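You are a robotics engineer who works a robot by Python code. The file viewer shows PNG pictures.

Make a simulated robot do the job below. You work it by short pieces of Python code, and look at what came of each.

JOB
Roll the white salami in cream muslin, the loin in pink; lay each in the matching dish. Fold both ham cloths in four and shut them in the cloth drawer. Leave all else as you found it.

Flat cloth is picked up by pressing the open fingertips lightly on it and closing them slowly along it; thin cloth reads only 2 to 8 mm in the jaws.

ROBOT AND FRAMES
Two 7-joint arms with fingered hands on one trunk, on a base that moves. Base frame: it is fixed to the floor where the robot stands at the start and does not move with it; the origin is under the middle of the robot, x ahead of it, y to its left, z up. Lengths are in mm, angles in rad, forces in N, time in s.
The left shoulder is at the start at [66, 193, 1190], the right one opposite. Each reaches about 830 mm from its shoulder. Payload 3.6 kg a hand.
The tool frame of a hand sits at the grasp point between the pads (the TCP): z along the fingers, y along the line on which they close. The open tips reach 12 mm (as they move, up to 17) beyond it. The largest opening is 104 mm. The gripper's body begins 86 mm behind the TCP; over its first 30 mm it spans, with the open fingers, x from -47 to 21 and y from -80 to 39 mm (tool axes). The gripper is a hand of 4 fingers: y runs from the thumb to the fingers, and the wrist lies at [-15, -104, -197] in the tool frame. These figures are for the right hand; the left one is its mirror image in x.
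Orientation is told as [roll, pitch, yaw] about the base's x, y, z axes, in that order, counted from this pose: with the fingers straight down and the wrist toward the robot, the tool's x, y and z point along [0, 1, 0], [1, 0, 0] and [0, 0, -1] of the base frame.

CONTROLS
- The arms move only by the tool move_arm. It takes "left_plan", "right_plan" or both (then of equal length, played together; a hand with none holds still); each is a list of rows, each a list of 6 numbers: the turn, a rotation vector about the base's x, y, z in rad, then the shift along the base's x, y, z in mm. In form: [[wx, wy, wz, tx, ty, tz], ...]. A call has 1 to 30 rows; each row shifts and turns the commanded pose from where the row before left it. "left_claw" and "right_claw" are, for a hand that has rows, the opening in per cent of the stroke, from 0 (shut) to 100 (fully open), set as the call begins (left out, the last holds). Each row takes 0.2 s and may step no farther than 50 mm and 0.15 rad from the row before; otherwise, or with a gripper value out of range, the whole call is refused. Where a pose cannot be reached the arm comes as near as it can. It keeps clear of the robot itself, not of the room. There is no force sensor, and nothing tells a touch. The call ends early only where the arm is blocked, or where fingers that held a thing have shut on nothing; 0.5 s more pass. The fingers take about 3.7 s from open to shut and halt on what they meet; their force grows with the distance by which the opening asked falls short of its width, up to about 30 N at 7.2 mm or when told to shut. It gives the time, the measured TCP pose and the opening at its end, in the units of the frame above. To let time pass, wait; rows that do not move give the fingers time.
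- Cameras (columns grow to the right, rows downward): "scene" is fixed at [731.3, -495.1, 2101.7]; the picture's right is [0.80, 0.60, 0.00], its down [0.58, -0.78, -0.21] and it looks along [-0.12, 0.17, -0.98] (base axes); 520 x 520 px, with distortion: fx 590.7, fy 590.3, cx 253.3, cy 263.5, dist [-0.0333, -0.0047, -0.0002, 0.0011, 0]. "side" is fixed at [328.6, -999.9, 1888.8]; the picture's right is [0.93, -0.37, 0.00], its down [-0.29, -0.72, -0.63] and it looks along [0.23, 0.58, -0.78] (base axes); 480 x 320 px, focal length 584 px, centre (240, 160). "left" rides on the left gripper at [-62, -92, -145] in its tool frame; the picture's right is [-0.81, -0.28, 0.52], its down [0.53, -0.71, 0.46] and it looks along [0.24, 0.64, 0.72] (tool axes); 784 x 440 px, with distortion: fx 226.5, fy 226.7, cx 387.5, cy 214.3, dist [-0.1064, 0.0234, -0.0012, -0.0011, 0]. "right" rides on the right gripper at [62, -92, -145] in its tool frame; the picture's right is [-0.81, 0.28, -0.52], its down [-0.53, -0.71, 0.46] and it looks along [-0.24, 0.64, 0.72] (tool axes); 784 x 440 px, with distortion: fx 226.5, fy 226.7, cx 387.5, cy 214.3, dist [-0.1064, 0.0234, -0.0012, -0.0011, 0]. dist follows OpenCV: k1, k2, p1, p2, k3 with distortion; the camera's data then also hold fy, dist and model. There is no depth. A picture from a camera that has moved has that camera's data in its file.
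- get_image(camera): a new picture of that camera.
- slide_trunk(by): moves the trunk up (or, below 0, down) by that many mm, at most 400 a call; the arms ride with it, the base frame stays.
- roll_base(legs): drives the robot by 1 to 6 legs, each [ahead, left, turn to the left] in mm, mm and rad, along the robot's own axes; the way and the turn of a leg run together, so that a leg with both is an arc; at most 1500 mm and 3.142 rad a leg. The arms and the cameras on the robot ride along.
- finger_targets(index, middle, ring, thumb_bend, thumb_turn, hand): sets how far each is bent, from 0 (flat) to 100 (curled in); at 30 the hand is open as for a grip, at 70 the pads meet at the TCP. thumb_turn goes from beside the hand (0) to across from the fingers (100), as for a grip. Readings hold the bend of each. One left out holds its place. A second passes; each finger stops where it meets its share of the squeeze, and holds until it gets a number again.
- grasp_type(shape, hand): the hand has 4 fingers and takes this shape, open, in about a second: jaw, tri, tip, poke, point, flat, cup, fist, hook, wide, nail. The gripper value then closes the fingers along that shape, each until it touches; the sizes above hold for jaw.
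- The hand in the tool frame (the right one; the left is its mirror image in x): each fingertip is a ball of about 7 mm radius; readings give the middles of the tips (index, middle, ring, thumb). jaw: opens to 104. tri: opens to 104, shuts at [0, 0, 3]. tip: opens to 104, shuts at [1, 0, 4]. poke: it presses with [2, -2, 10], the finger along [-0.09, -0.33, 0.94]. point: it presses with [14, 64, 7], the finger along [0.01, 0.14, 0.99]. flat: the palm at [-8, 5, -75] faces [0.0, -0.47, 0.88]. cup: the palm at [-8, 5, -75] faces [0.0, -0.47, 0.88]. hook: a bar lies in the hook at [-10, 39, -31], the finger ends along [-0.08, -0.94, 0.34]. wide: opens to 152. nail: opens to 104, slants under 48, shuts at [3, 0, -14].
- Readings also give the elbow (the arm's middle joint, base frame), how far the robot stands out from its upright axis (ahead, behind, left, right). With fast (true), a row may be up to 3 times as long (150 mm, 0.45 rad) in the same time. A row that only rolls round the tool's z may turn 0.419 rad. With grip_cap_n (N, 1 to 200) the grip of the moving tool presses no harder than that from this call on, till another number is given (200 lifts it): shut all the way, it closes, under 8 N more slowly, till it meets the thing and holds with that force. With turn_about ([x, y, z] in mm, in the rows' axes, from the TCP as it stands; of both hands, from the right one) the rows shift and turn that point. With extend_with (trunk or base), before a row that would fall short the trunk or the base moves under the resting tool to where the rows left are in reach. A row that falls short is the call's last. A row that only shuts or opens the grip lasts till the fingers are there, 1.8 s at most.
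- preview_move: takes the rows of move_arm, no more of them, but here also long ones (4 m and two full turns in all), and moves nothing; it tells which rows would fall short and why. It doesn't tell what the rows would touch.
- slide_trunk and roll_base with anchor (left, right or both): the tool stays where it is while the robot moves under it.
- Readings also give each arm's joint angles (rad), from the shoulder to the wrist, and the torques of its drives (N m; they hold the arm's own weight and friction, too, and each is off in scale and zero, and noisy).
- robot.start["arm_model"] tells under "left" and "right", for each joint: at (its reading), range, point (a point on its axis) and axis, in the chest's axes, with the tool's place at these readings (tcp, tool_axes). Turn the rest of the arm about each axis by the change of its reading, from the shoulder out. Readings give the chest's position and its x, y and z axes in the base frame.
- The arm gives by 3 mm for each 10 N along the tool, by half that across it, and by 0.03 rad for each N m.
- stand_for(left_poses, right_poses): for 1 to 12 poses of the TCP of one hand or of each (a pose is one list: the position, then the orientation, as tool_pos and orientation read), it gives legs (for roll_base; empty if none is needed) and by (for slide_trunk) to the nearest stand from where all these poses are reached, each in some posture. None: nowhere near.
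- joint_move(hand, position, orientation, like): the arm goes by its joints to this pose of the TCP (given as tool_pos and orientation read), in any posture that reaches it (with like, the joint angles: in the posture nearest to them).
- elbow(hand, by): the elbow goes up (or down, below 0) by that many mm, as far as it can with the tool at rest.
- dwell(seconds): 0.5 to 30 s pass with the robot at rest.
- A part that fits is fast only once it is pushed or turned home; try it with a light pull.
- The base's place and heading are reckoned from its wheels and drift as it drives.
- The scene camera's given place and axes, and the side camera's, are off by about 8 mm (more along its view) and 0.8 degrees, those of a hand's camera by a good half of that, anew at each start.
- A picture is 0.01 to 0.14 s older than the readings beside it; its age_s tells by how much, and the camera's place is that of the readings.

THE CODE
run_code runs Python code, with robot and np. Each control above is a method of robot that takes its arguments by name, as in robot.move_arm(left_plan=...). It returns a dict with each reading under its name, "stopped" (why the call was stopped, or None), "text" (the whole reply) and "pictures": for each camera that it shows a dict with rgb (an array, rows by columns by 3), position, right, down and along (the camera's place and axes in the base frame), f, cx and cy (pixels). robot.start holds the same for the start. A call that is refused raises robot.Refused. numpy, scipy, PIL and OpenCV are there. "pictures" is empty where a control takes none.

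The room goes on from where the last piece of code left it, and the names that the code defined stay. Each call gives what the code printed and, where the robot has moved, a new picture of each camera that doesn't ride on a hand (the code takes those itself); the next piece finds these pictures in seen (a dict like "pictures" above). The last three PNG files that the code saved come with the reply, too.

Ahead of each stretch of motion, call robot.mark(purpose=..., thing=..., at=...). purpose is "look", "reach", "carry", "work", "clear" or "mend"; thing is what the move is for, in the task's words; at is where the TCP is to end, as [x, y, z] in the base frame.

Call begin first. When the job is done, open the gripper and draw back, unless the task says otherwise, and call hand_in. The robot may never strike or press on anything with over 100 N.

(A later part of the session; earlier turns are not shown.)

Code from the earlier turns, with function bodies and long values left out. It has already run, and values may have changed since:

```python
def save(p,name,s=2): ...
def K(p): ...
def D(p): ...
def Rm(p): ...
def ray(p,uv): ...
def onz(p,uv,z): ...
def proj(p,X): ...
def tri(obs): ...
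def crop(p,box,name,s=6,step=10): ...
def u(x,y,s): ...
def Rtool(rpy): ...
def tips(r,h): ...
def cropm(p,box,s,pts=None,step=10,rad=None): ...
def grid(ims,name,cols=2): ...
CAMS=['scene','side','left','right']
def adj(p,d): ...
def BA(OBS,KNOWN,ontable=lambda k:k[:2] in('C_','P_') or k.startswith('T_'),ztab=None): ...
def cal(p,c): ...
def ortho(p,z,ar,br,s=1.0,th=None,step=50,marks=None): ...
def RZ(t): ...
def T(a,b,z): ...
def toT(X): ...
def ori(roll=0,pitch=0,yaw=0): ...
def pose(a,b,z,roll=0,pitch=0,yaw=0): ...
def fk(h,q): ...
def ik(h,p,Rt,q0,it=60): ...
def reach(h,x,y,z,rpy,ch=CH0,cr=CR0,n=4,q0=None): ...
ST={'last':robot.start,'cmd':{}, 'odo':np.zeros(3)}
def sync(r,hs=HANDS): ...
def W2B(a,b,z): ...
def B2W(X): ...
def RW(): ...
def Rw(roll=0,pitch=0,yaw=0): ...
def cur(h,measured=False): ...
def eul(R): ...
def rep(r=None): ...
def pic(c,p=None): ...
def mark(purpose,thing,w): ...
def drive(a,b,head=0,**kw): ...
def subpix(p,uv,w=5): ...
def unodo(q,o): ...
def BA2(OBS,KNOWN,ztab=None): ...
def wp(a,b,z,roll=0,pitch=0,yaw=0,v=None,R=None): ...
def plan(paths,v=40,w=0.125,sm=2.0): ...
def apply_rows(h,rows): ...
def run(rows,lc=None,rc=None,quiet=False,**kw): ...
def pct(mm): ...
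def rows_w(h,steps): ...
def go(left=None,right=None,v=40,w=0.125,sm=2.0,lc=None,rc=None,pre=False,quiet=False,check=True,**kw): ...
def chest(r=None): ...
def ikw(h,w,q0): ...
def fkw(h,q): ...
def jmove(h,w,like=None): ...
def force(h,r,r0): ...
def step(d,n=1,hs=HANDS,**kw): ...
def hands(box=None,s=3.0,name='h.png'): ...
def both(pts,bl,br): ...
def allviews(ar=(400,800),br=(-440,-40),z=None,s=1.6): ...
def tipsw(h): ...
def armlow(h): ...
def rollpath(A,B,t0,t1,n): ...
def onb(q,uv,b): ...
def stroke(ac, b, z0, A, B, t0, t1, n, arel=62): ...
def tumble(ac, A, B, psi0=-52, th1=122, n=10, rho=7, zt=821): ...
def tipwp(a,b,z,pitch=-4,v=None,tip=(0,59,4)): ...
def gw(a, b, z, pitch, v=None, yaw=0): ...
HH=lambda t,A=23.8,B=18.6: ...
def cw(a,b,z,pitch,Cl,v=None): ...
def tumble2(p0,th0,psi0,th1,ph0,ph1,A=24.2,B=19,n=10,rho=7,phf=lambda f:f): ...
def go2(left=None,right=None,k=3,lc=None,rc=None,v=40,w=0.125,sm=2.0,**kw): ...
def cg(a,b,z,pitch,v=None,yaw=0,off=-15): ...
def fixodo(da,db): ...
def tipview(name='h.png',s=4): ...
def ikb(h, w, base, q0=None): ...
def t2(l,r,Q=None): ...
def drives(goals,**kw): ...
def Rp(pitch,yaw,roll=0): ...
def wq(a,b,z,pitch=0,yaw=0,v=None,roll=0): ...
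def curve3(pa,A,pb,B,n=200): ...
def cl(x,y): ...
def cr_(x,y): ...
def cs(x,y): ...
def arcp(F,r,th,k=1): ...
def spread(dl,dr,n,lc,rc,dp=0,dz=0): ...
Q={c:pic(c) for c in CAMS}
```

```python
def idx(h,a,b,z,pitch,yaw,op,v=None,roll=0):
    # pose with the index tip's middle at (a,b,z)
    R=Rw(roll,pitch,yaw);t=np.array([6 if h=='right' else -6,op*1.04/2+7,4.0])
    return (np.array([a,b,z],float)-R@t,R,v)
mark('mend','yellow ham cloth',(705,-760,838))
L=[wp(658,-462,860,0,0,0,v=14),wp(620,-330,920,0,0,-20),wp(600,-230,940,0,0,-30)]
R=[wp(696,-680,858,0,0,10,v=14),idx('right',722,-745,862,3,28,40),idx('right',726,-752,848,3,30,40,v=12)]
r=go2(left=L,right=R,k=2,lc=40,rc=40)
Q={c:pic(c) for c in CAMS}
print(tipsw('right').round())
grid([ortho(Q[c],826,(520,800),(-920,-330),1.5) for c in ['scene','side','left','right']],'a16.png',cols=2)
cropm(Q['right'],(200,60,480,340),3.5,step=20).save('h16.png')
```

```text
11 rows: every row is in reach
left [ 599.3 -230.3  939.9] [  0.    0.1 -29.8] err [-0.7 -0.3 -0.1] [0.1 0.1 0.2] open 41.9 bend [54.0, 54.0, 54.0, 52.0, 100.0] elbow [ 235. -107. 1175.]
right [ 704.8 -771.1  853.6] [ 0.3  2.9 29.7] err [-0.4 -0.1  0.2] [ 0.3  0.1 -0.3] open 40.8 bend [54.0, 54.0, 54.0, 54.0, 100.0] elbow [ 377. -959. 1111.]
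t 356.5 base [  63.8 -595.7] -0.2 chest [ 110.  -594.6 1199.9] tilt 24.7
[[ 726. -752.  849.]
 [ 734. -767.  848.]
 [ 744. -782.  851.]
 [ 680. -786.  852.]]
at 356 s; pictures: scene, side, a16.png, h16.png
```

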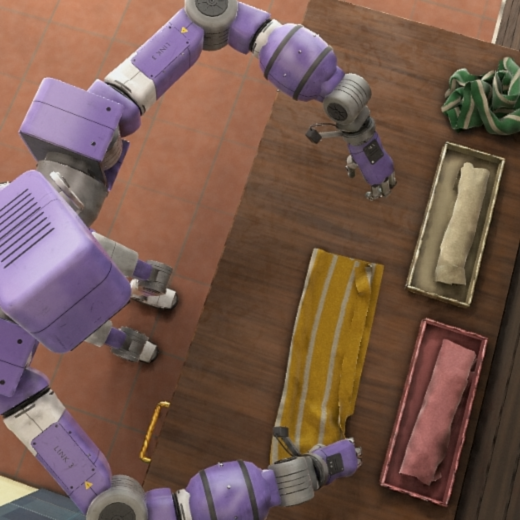

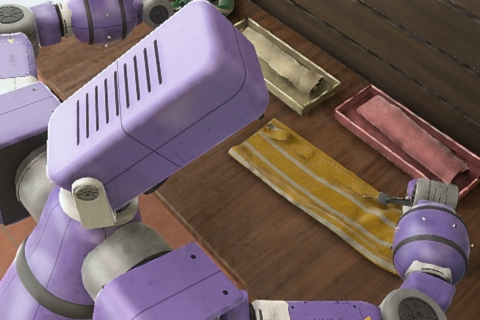

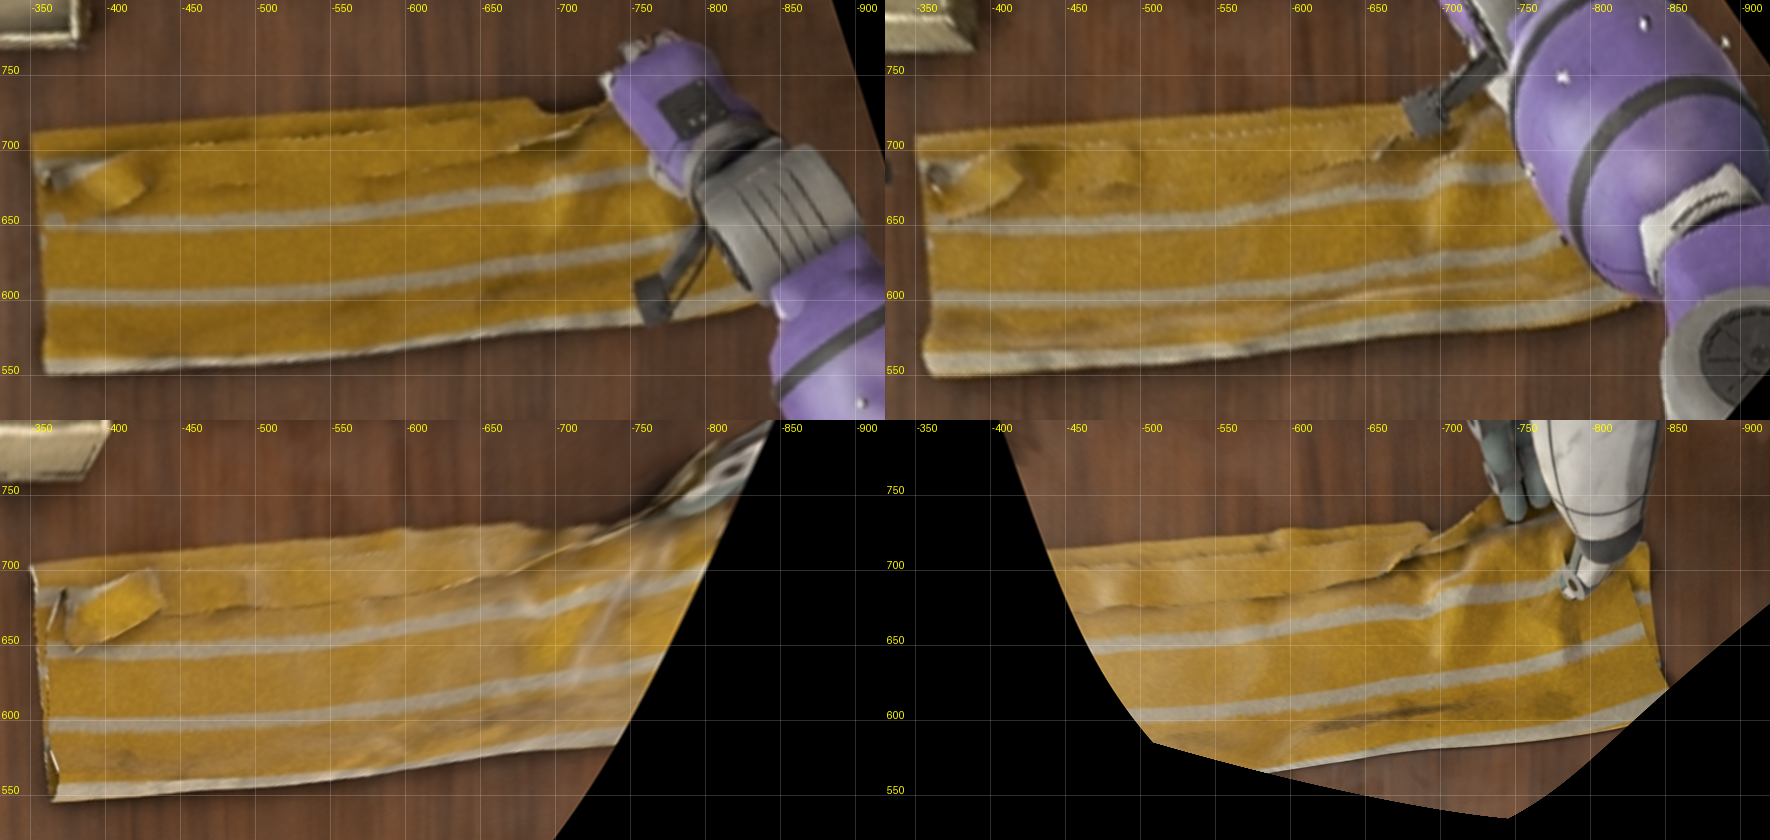

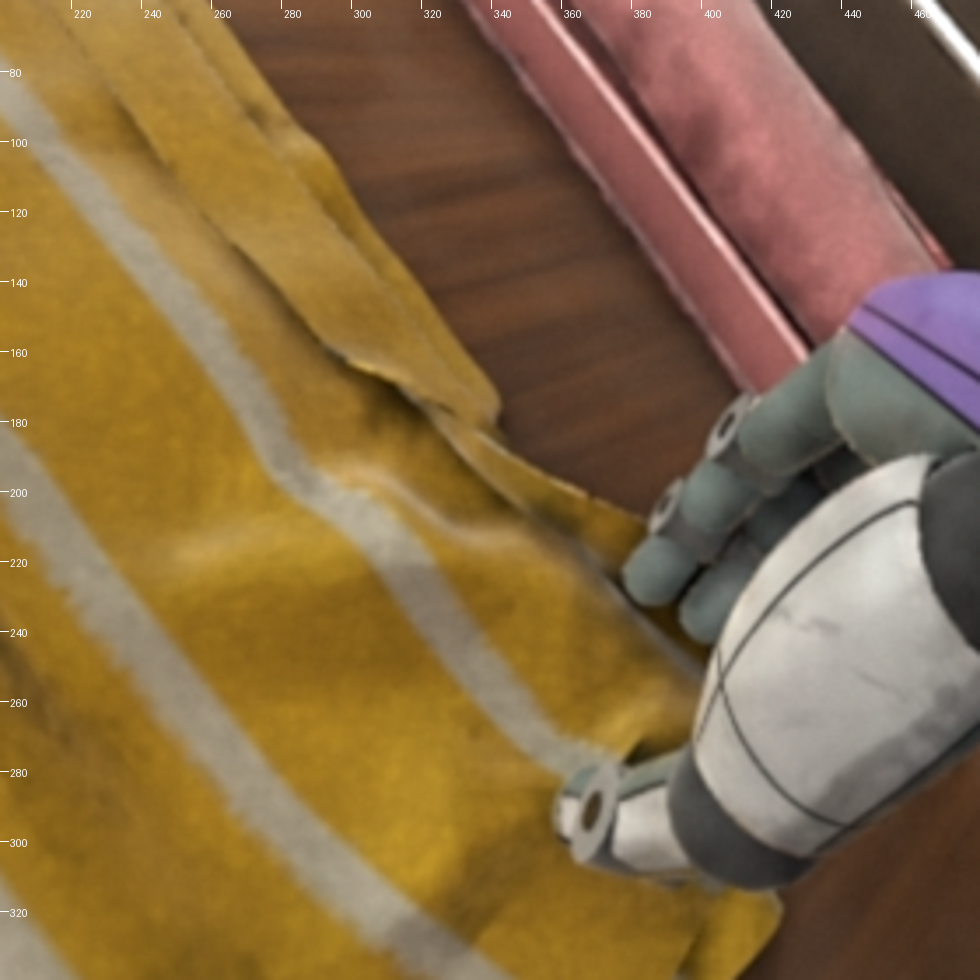

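```python
R=[idx('right',a,b,z,3,30,40,v=v) for a,b,z,v in [(712,-720,842,14),(711,-688,834,12),(707,-650,833,12),(703,-600,833,14),(700,-560,833,14)]]
r=go(right=R)
Q={c:pic(c) for c in CAMS}
grid([ortho(Q[c],826,(520,800),(-920,-330),1.5) for c in ['scene','side','left','right']],'a17.png',cols=2)
cropm(Q['right'],(200,60,480,340),3.5,step=20).save('h17.png')
```

```text
left [ 599.4 -230.6  940. ] [  0.    0.1 -29.8] err [-0.6 -0.6 -0. ] [0.1 0.1 0.2] open 41.9 bend [54.0, 54.0, 54.0, 52.0, 100.0] elbow [ 235. -108. 1176.]
right [ 678.  -579.   838.4] [ 0.2  2.9 29.7] err [-1.2 -0.  -0. ] [ 0.2  0.  -0.3] open 40.8 bend [54.0, 54.0, 54.0, 54.0, 100.0] elbow [ 417. -853. 1094.]
t 360.3 base [  63.8 -595.7] -0.2 chest [ 109.8 -594.7 1200.7] tilt 24.7
at 360 s; pictures: scene, side, a17.png, h17.png
```

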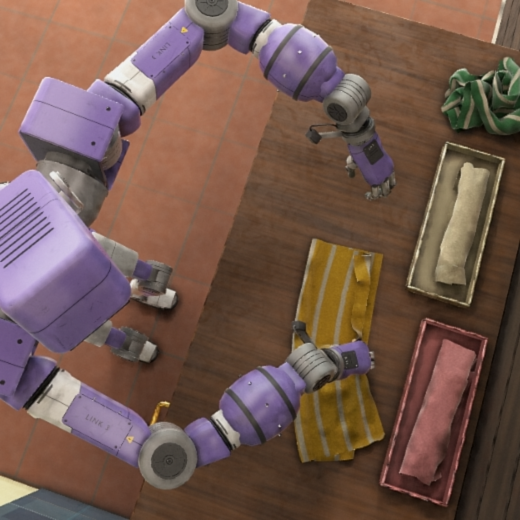

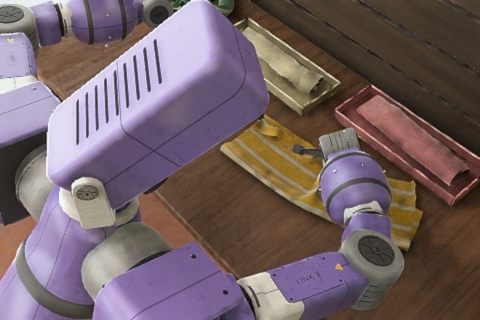

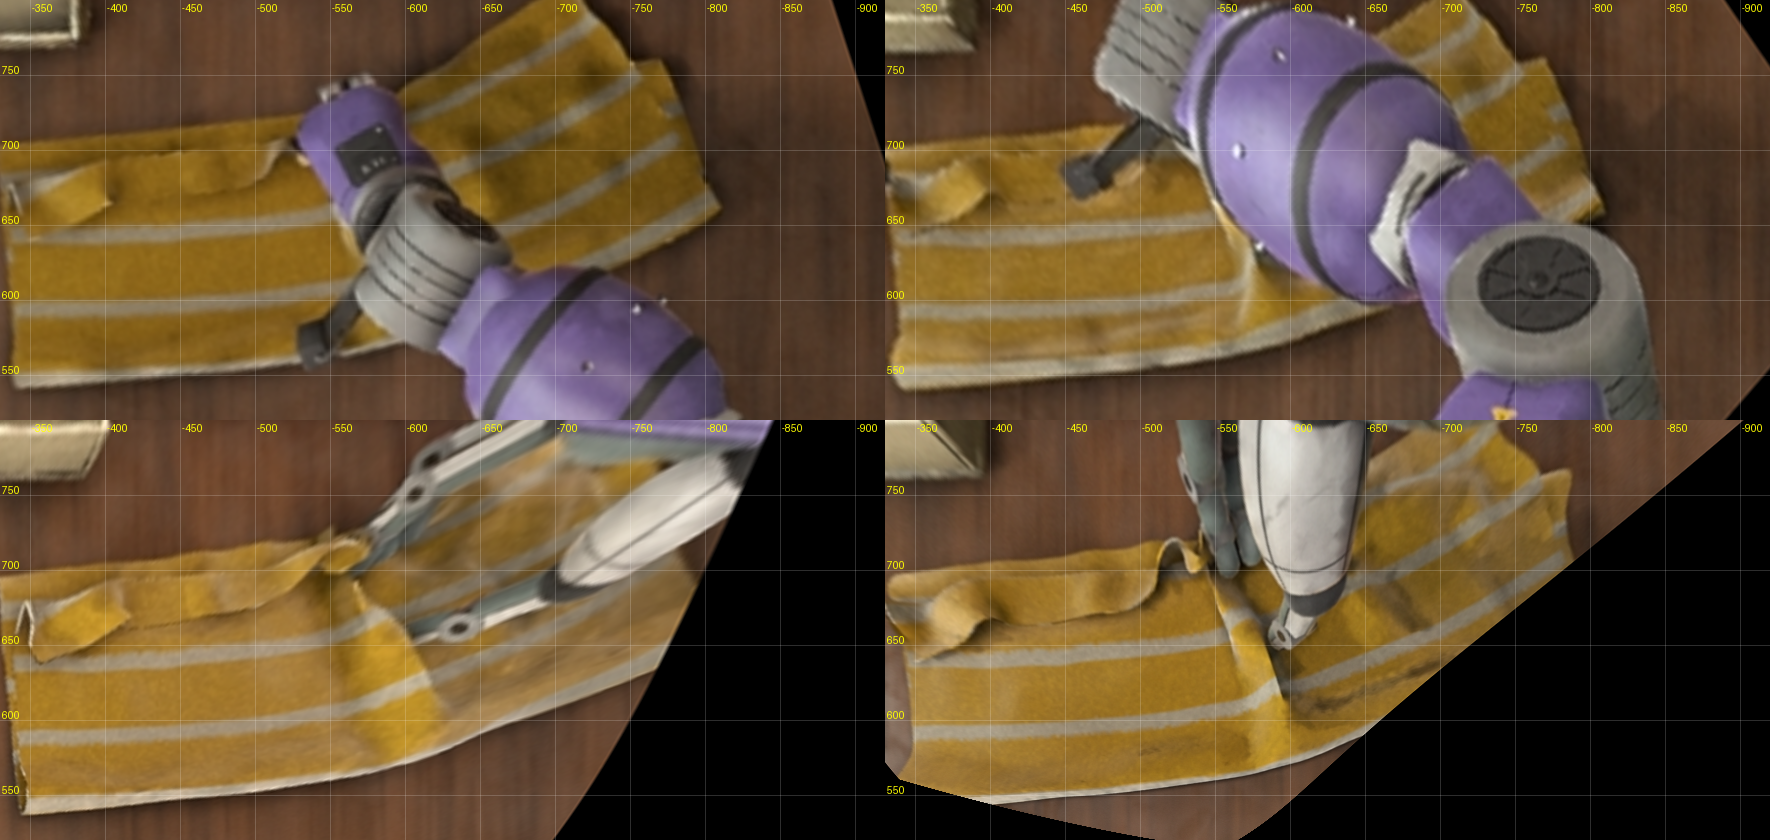

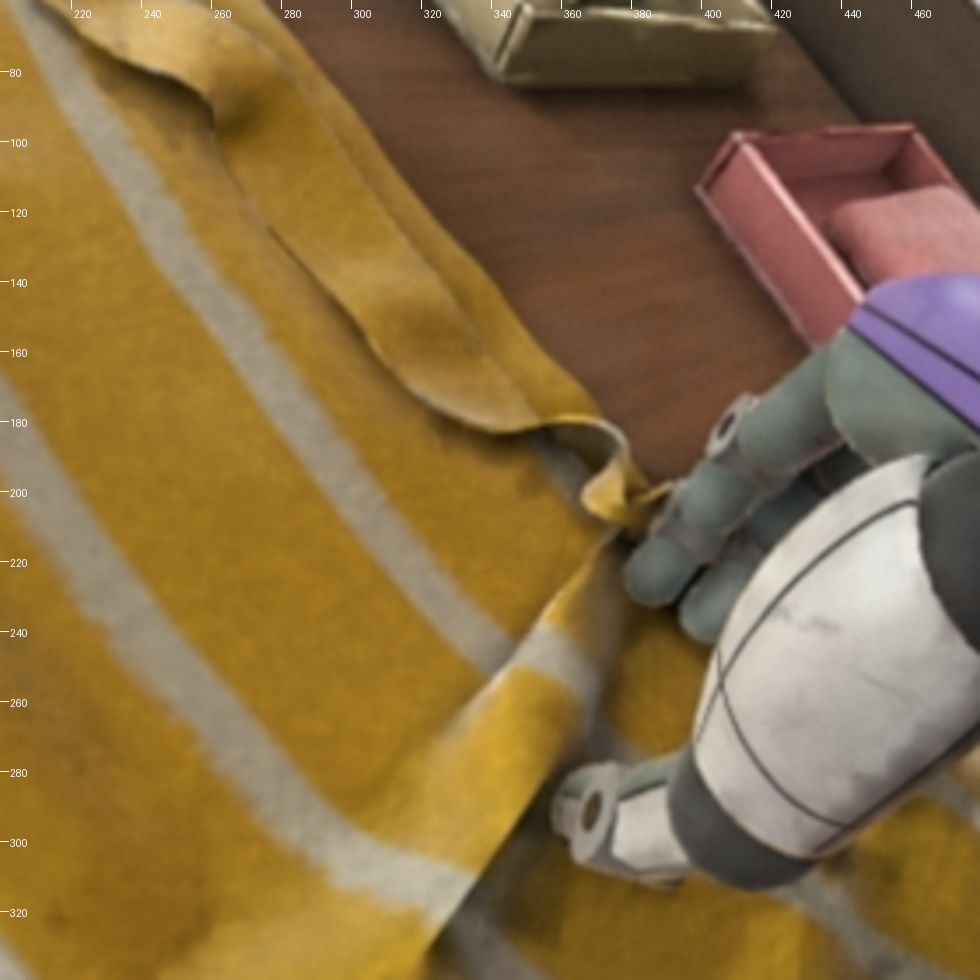

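```python
mark('mend','yellow ham cloth',(639,-786,832))
L=[wp(605,-300,915,0,0,-45),wp(612,-420,865,0,0,-60),wp(612,-425,842,0,0,-60,v=14),wp(612,-425,832,0,0,-60,v=6)]
R=[wp(680,-600,868,0,2,28,v=16),wp(695,-745,865,0,0,22),wp(695,-750,842,0,0,22,v=14),wp(695,-750,832,0,0,22,v=6)]
r=go(left=L,right=R,v=35,quiet=True)
r=go(right=[wp(668,-769,832,0,0,14,v=10),wp(640,-788,832,0,0,6,v=10)])
Q={c:pic(c) for c in CAMS}
grid([ortho(Q[c],826,(520,800),(-920,-320),1.5) for c in ['scene','side','left','right']],'a18.png',cols=2)
```

```text
left [ 611.4 -425.8  833.3] [ -0.2   0.  -59.9] err [-0.6 -0.8  1.3] [-0.1  0.1  0.1] open 42.9 bend [54.0, 54.0, 54.0, 52.0, 100.0] elbow [ 341. -181. 1124.]
right [ 639.8 -787.7  833.4] [ 0.1 -0.3  6.3] err [-0.2  0.3  1.4] [ 0.1 -0.3  0.3] open 41.6 bend [55.0, 54.0, 54.0, 54.0, 100.0] elbow [  330. -1006.  1096.]
t 365.2 base [  63.8 -595.6] -0.2 chest [ 109.5 -594.5 1200.4] tilt 24.7
at 365 s; pictures: scene, side, a18.png
```

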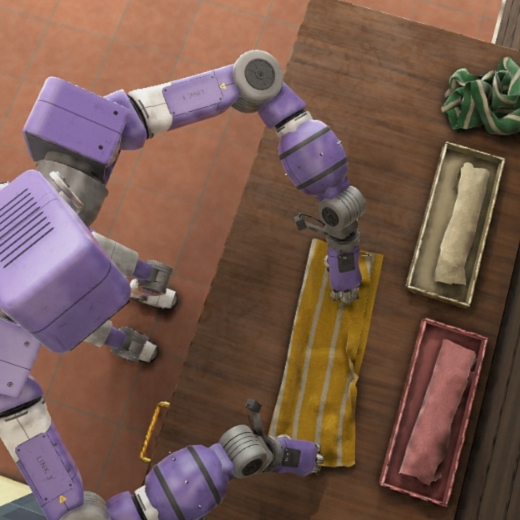

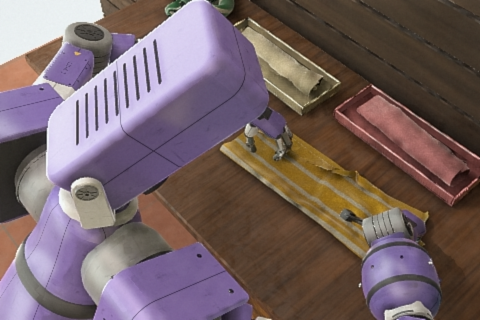

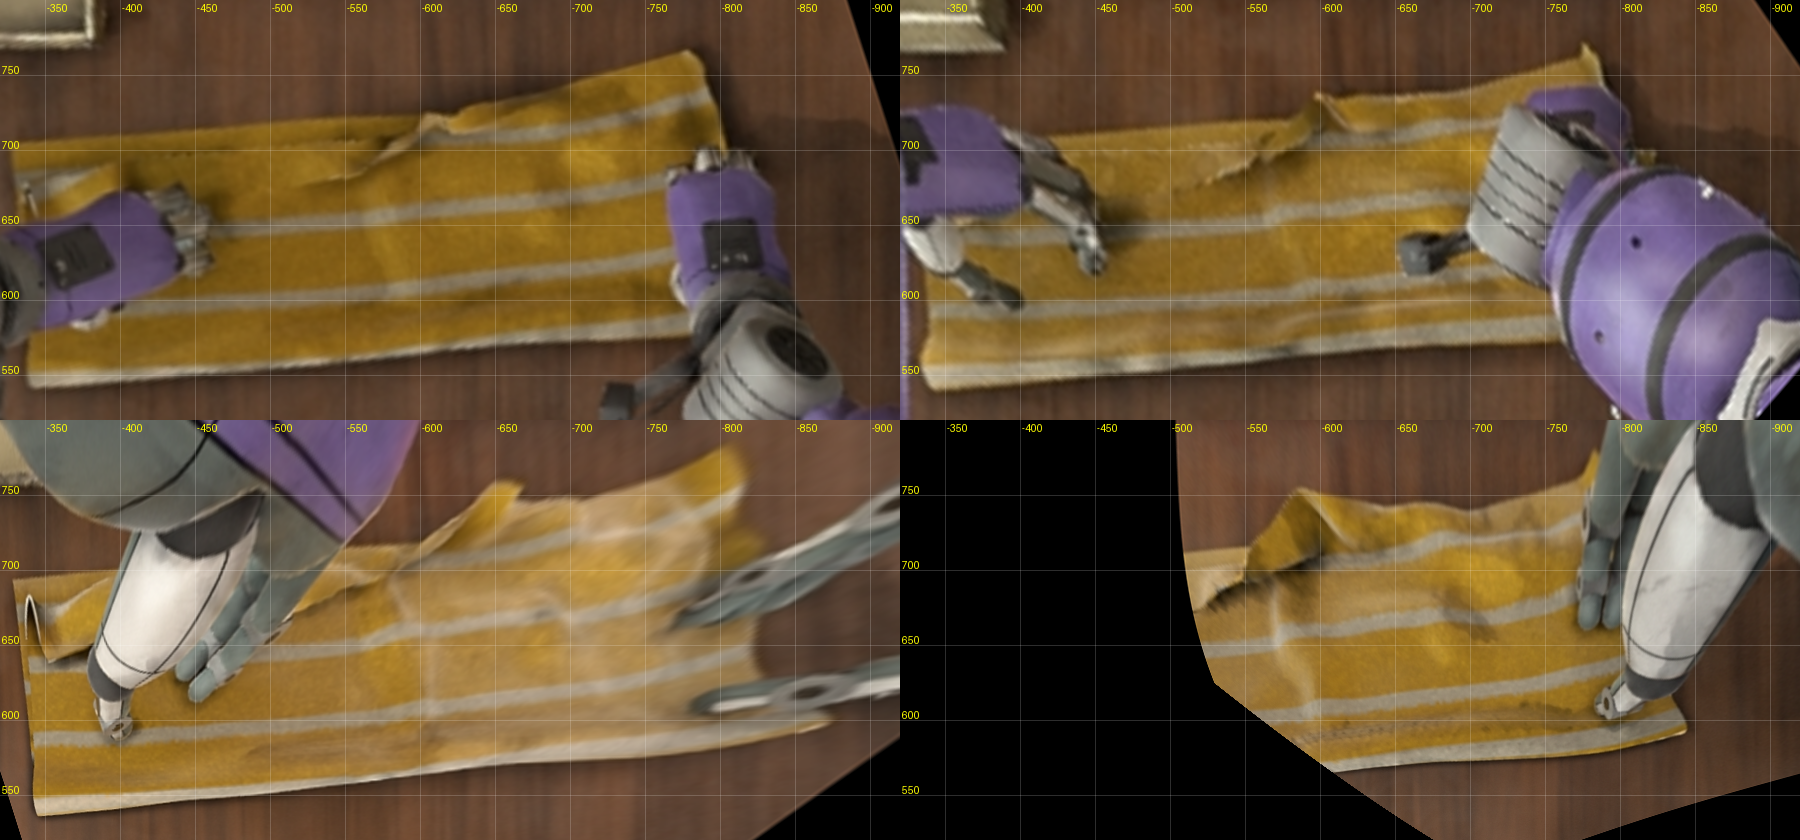

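```python
def thb(h,a,b,z,pitch,yaw,op,v=None,roll=0):
    R=Rw(roll,pitch,yaw);t=np.array([0,-(op*1.04/2+7),3.0])
    return (np.array([a,b,z],float)-R@t,R,v)
mark('mend','yellow ham cloth',(700,-350,838))
L=[wp(620,-440,862,0,-2,-60,v=16),thb('left',700,-615,868,-4,-60,40,v=35),thb('left',706,-622,848,-4,-60,40,v=14)]+[thb('left',a,b,z,-4,-60,40,v=v) for a,b,z,v in [(706,-605,835,10),(702,-570,833.5,10),(698,-520,833,12),(695,-480,833,12)]]
r=go(left=L)
Q={c:pic(c) for c in CAMS}
grid([ortho(Q[c],826,(520,800),(-920,-320),1.5) for c in ['scene','side','left','right']],'a19.png',cols=2)
```

```text
left [ 707.9 -504.4  837.9] [ -0.1  -4.1 -60.1] err [-0.9 -0.5 -0. ] [-0.2  0.  -0.1] open 42.4 bend [54.0, 54.0, 54.0, 52.0, 100.0] elbow [ 403. -285. 1097.]
right [ 639.5 -787.9  833.4] [ 0.  -0.2  6.3] err [-0.5  0.1  1.4] [ 0.  -0.2  0.3] open 40.5 bend [54.0, 54.0, 54.0, 54.0, 100.0] elbow [  330. -1006.  1096.]
t 371.0 base [  63.8 -595.7] -0.2 chest [ 109.5 -594.5 1201.1] tilt 24.6
at 371 s; pictures: scene, side, a19.png
```

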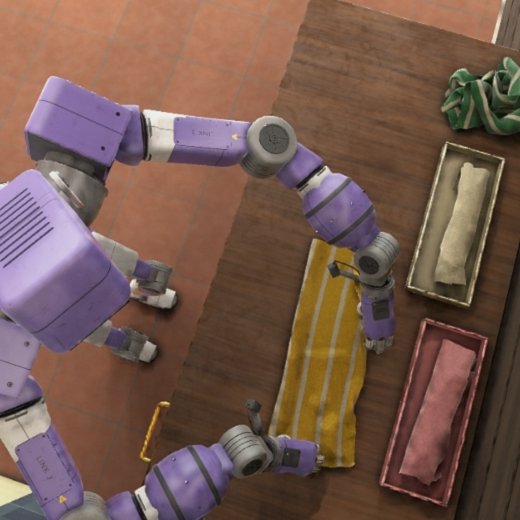

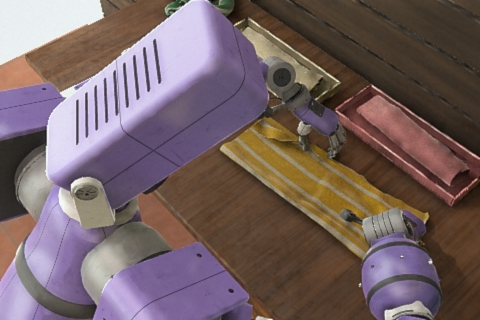

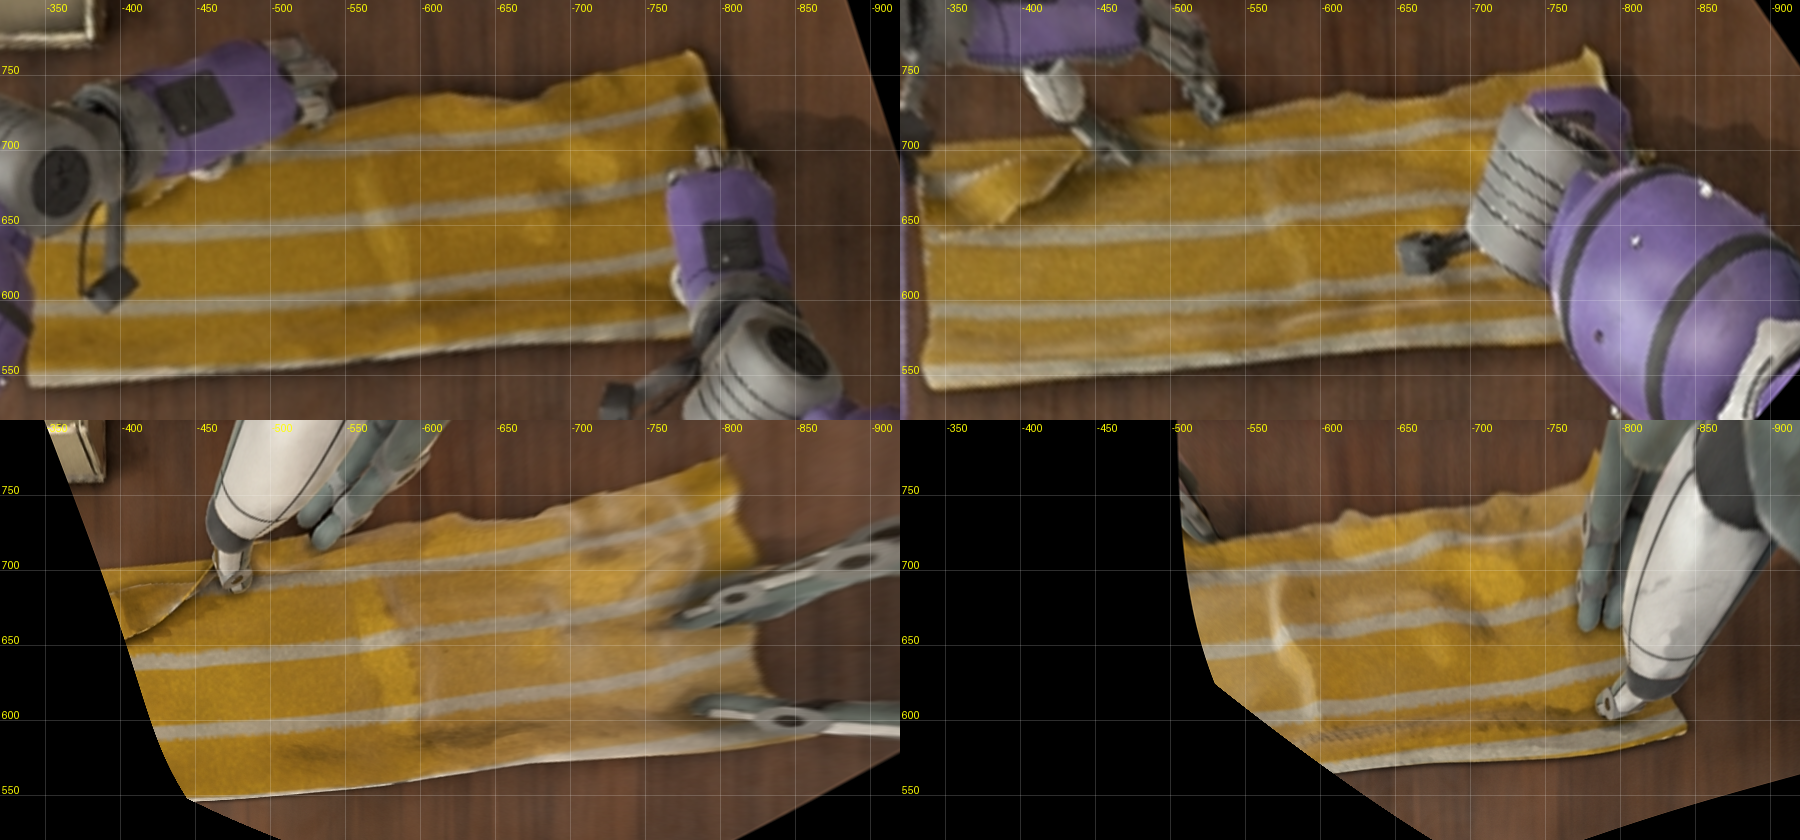

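```python
L=[thb('left',a,b,z,-4,y,40,v=v) for a,b,z,y,v in [(690,-440,833,-63,12),(685,-400,833,-66,12),(684,-365,833,-70,12),(688,-335,833,-70,12),(692,-312,836,-70,12),(685,-305,875,-72,20)]]
r=go(left=L)
Q={c:pic(c) for c in CAMS}
grid([ortho(Q[c],826,(520,800),(-920,-300),1.45) for c in ['scene','side','left','right']],'a20.png',cols=2)
```

```text
left [ 693.1 -331.3  880.3] [  0.2  -3.9 -72.1] err [-0.4 -0.1  0.4] [ 0.2 -0.1 -0.1] open 42.7 bend [54.0, 54.0, 54.0, 52.0, 100.0] elbow [ 387. -240. 1120.]
right [ 639.6 -788.   833.3] [-0.  -0.1  6.3] err [-0.4  0.   1.3] [ 0.  -0.1  0.3] open 40.2 bend [54.0, 54.0, 54.0, 54.0, 100.0] elbow [  330. -1006.  1096.]
t 375.3 base [  63.8 -595.7] -0.2 chest [ 109.5 -594.6 1201.2] tilt 24.6
at 375 s; pictures: scene, side, a20.png
```

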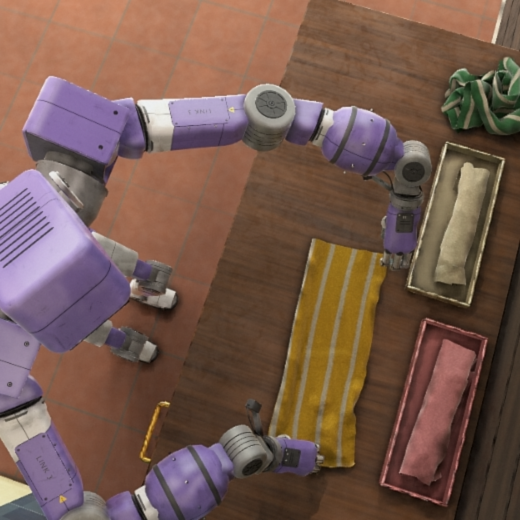

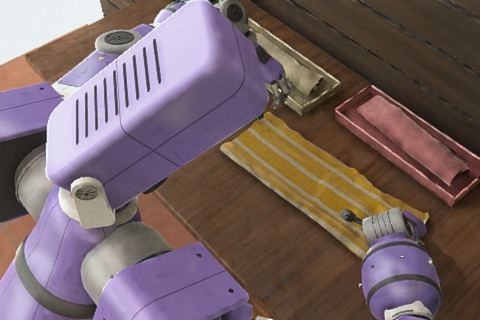

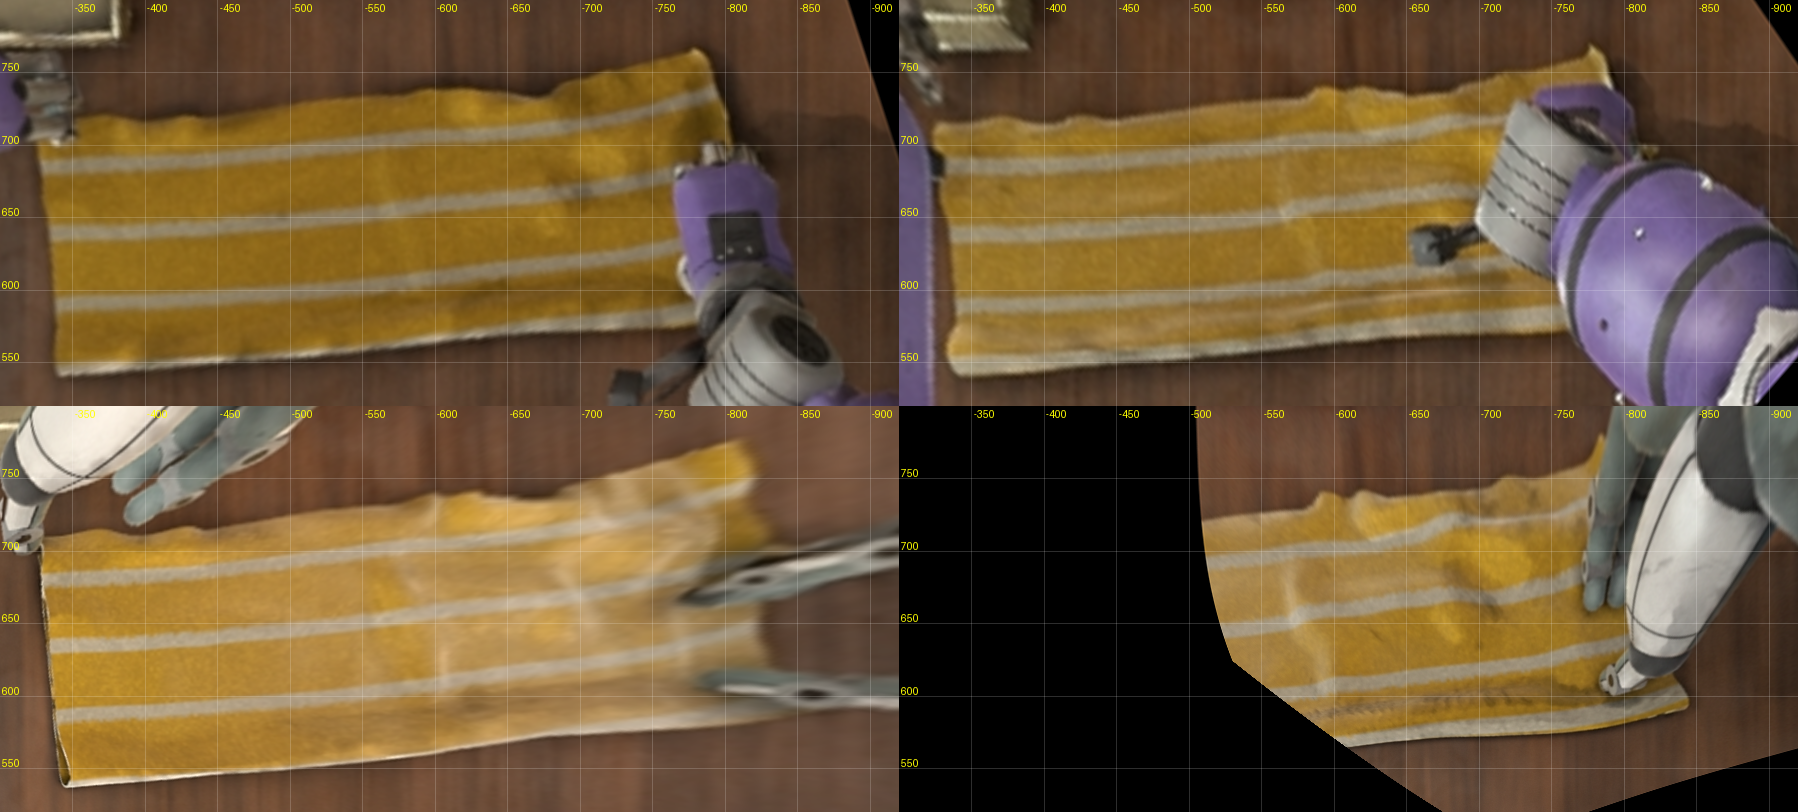

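```python
mark('reach','yellow ham cloth',(655,-792,830))
L=[wp(675,-500,915,0,0,-72),wp(660,-680,905,0,0,-74),wp(655,-790,872,0,0.7,-76,v=25)]
R=[wp(645,-815,870,0,0,10,v=20),wp(690,-930,915,0,-5,25),wp(700,-985,925,0,-5,35)]
print(go(left=[wp(655,-793,828,0,0.7,-76)],pre=True))
r=go(left=L,right=R,lc=30,rc=35,v=40)
Q={c:pic(c) for c in CAMS}
print(tipsw('left').round())
grid([ortho(Q[c],825,(560,800),(-900,-660),2.5,step=25,marks=tipsw('left')) for c in ['scene','side','left','right']],'a21.png',cols=2)
```

```text
14 rows: left hand would fall short: row 13, 14 (row 13: joint 2 at its end (1 is at the shoulder); short by 13.0 mm and 0.0 rad; the last pose is in reach with the trunk moved by -50.0 mm; with extend_with the robot looks for a place from which the rows are in reach)
False
!! stopped in row 4 (right hand): the held thing left the tool; the commanded pose is now the measured one []
STOPPED: stopped in row 4 (right hand): the held thing left the tool; the commanded pose is now the measured one
time: 376.3
left_tool_pos: [782.9, -175.3, 900.7]
left_orientation: [0.003, -0.025, -0.928]
left_opening: 28.9
left_shape: jaw
left_bend: [62.0, 60.0, 58.0, 60.0, 100.0]
left_fingertips: [[-5.8, 18.8, 3.1], [11.6, 21.5, 2.8], [28.3, 23.1, 0.3], [-1.1, -16.2, 2.7]]
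left_joint angles: [1.773, 0.653, -1.419, 1.054, 1.965, -1.063, -1.035]
left_joint torques: [25.06, 0.14, 4.63, -0.21, 0.65, 0.3, 0.08]
left_elbow: [442.0, -86.0, 1130.0]
right_tool_pos: [866.0, -542.2, 854.0]
right_orientation: [0.0, 0.002, 0.475]
right_opening: 33.8
right_shape: jaw
right_bend: [56.0, 56.0, 56.0, 57.0, 100.0]
right
left [ 682.1 -430.6  900.7] [  0.2  -1.4 -72. ] err [ 27.1 359.4  28.7] [-2.  -0.8  4. ] open 28.9 bend [62.0, 60.0, 58.0, 60.0, 100.0] elbow [ 388. -236. 1130.]
right [ 642.6 -804.7  854. ] [-0.   0.1  8.4] err [-57.4 180.3 -71. ] [ -1.9   4.8 -26.5] open 33.8 bend [56.0, 56.0, 56.0, 57.0, 100.0] elbow [  325. -1016.  1109.]
t 376.3 base [  63.8 -595.7] -0.2 chest [ 109.8 -595.2 1200.5] tilt 24.7
Traceback (most recent call last):
  File "code124", line 5, in <module>
    r=go(left=L,right=R,lc=30,rc=35,v=40)
  File "code19", line 19, in go
    return run(rows,lc,rc,quiet,**kw)
  File "code13", line 38, in run
    print('!!',r['stopped'],[l for l in r['text'].split('\n') if 'short' in l]);rep(r);sync(r,list(rows));raise RuntimeError('stopped')
                                                                                                          ^^^^^^^^^^^^^^^^^^^^^^^^^^^^^
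RuntimeError: stopped
at 376 s; pictures: scene, side
```

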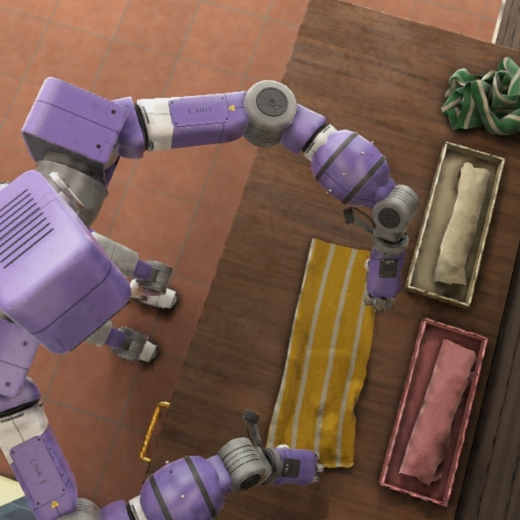

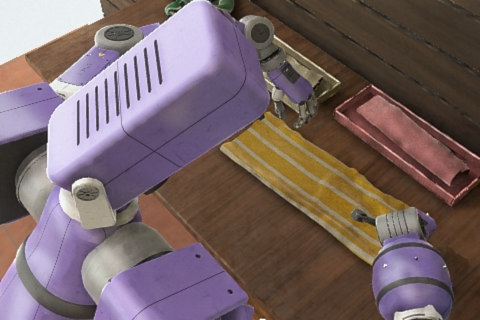

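```python
L=[wp(668,-600,910,0,0,-74),wp(655,-736,885,0,0.7,-76)]
R=[wp(670,-880,905,0,-3,22),wp(695,-930,925,0,-5,35)]
r=go(left=L,right=R,v=40,quiet=True)
drive(66,-652,0)
Q={c:pic(c) for c in CAMS}
print(tipsw('left').round())
grid([ortho(Q[c],825,(560,800),(-900,-660),2.5,step=25,marks=tipsw('left')) for c in ['scene','side','left','right']],'a21.png',cols=2)
```

```text
left [ 657.8 -789.1  884.9] [  0.    0.6 -75.7] err [0. 0. 0.] [0. 0. 0.] open 30.0 bend [58.0, 58.0, 58.0, 59.0, 100.0] elbow [ 433. -495. 1126.]
right [ 697.9 -983.1  924.8] [-0.  -5.  35.1] err [0. 0. 0.] [0. 0. 0.] open 34.3 bend [56.0, 56.0, 56.0, 57.0, 100.0] elbow [  319. -1085.  1135.]
t 380.3 base [  63.2 -650.2] -0.5 chest [ 111.7 -650.4 1200.7] tilt 24.7
[[ 657. -813.  881.]
 [ 673. -809.  881.]
 [ 691. -804.  884.]
 [ 652. -766.  882.]]
at 380 s; pictures: scene, side, a21.png
```

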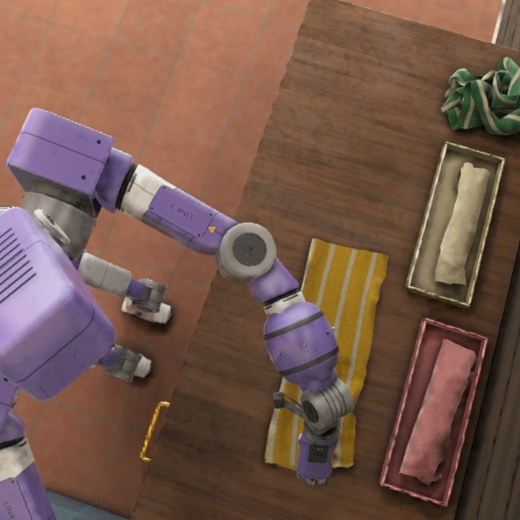

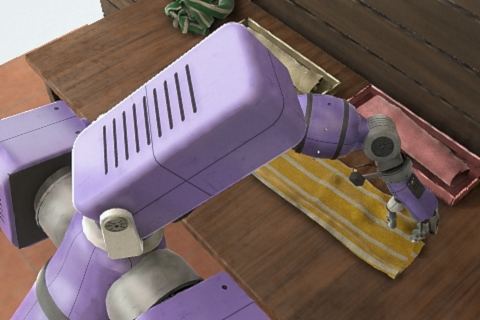

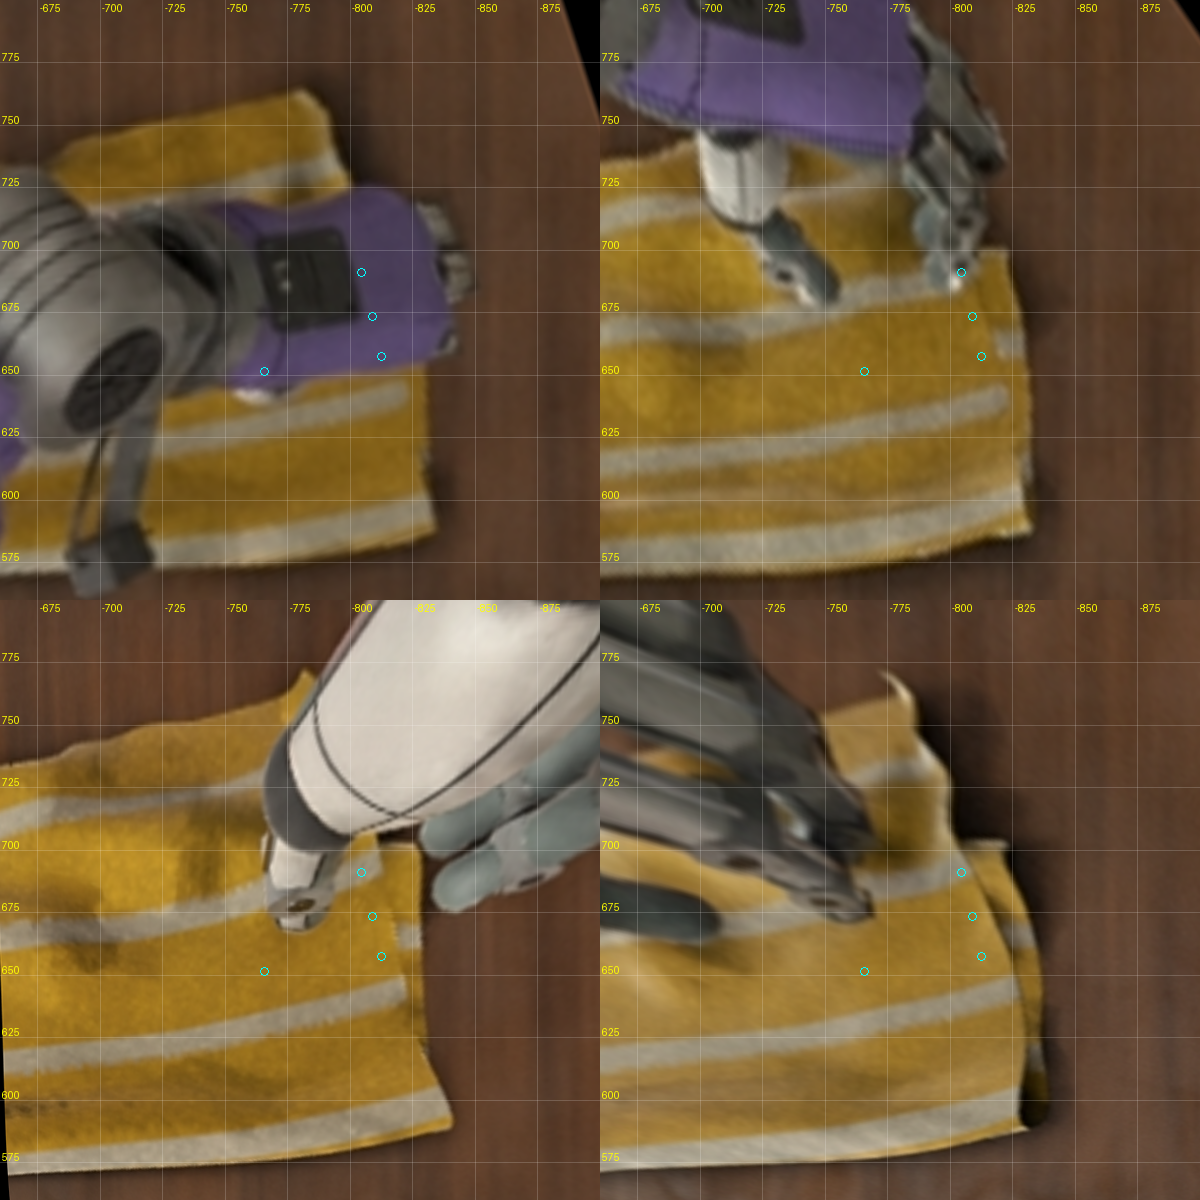

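```python
r=go(left=[wp(660,-788,845,0,0.7,-77,v=20),wp(660,-788,830,0,0.7,-77,v=7)],quiet=True)
p,Rm_=cur('left');y=Rm_[:,1]*[1,1,0]
r=run({'left':rows_w('left',[tuple(-y*1.2)]*7+[(0,0,0)]*2)},lc=0,grip_cap_n=200)
mark('work','yellow ham cloth',(625,-345,845))
r=go(left=[wp(657,-770,850,0,0,-77,v=10),wp(655,-745,880,0,-3,-78,v=18)])
Q={c:pic(c) for c in CAMS}
grid([cropm(Q['left'],(290,130,560,400),2.8,step=20),cropm(Q['right'],(150,20,420,290),2.8,step=20)],'h22.png')
cropm(Q['side'],(330,170,460,300),5,step=20).save('c22.png')
```

```text
left [ 658.2 -781.1  833.4] [  0.    0.4 -76.9] err [ 0.  -1.3  3.4] [-0.3 -0.1  0.1] open 0.0 bend [70.0, 71.0, 71.0, 72.0, 100.0] elbow [ 423. -508. 1096.]
right [ 697.6 -982.9  925.4] [-0.1 -5.  35.1] err [-0.3  0.2  0.6] [-0.1 -0.1 -0. ] open 34.3 bend [56.0, 56.0, 56.0, 57.0, 100.0] elbow [  319. -1085.  1135.]
t 384.5 base [  63.2 -650.5] -0.5 chest [ 111.1 -650.  1200.7] tilt 24.6
left [ 655.3 -745.   880.6] [ -0.1  -3.  -77.8] err [ 0.3 -0.   0.6] [-0.   0.1  0.2] open 0.0 bend [71.0, 71.0, 71.0, 71.0, 100.0] elbow [ 433. -439. 1114.]
right [ 697.8 -983.1  925.2] [-0.  -5.  35.1] err [-0.1  0.   0.4] [0. 0. 0.] open 34.3 bend [56.0, 56.0, 56.0, 57.0, 100.0] elbow [  319. -1085.  1135.]
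t 386.2 base [  63.2 -650.5] -0.5 chest [ 111.6 -650.1 1200.4] tilt 24.7
at 386 s; pictures: scene, side, h22.png, c22.png
```

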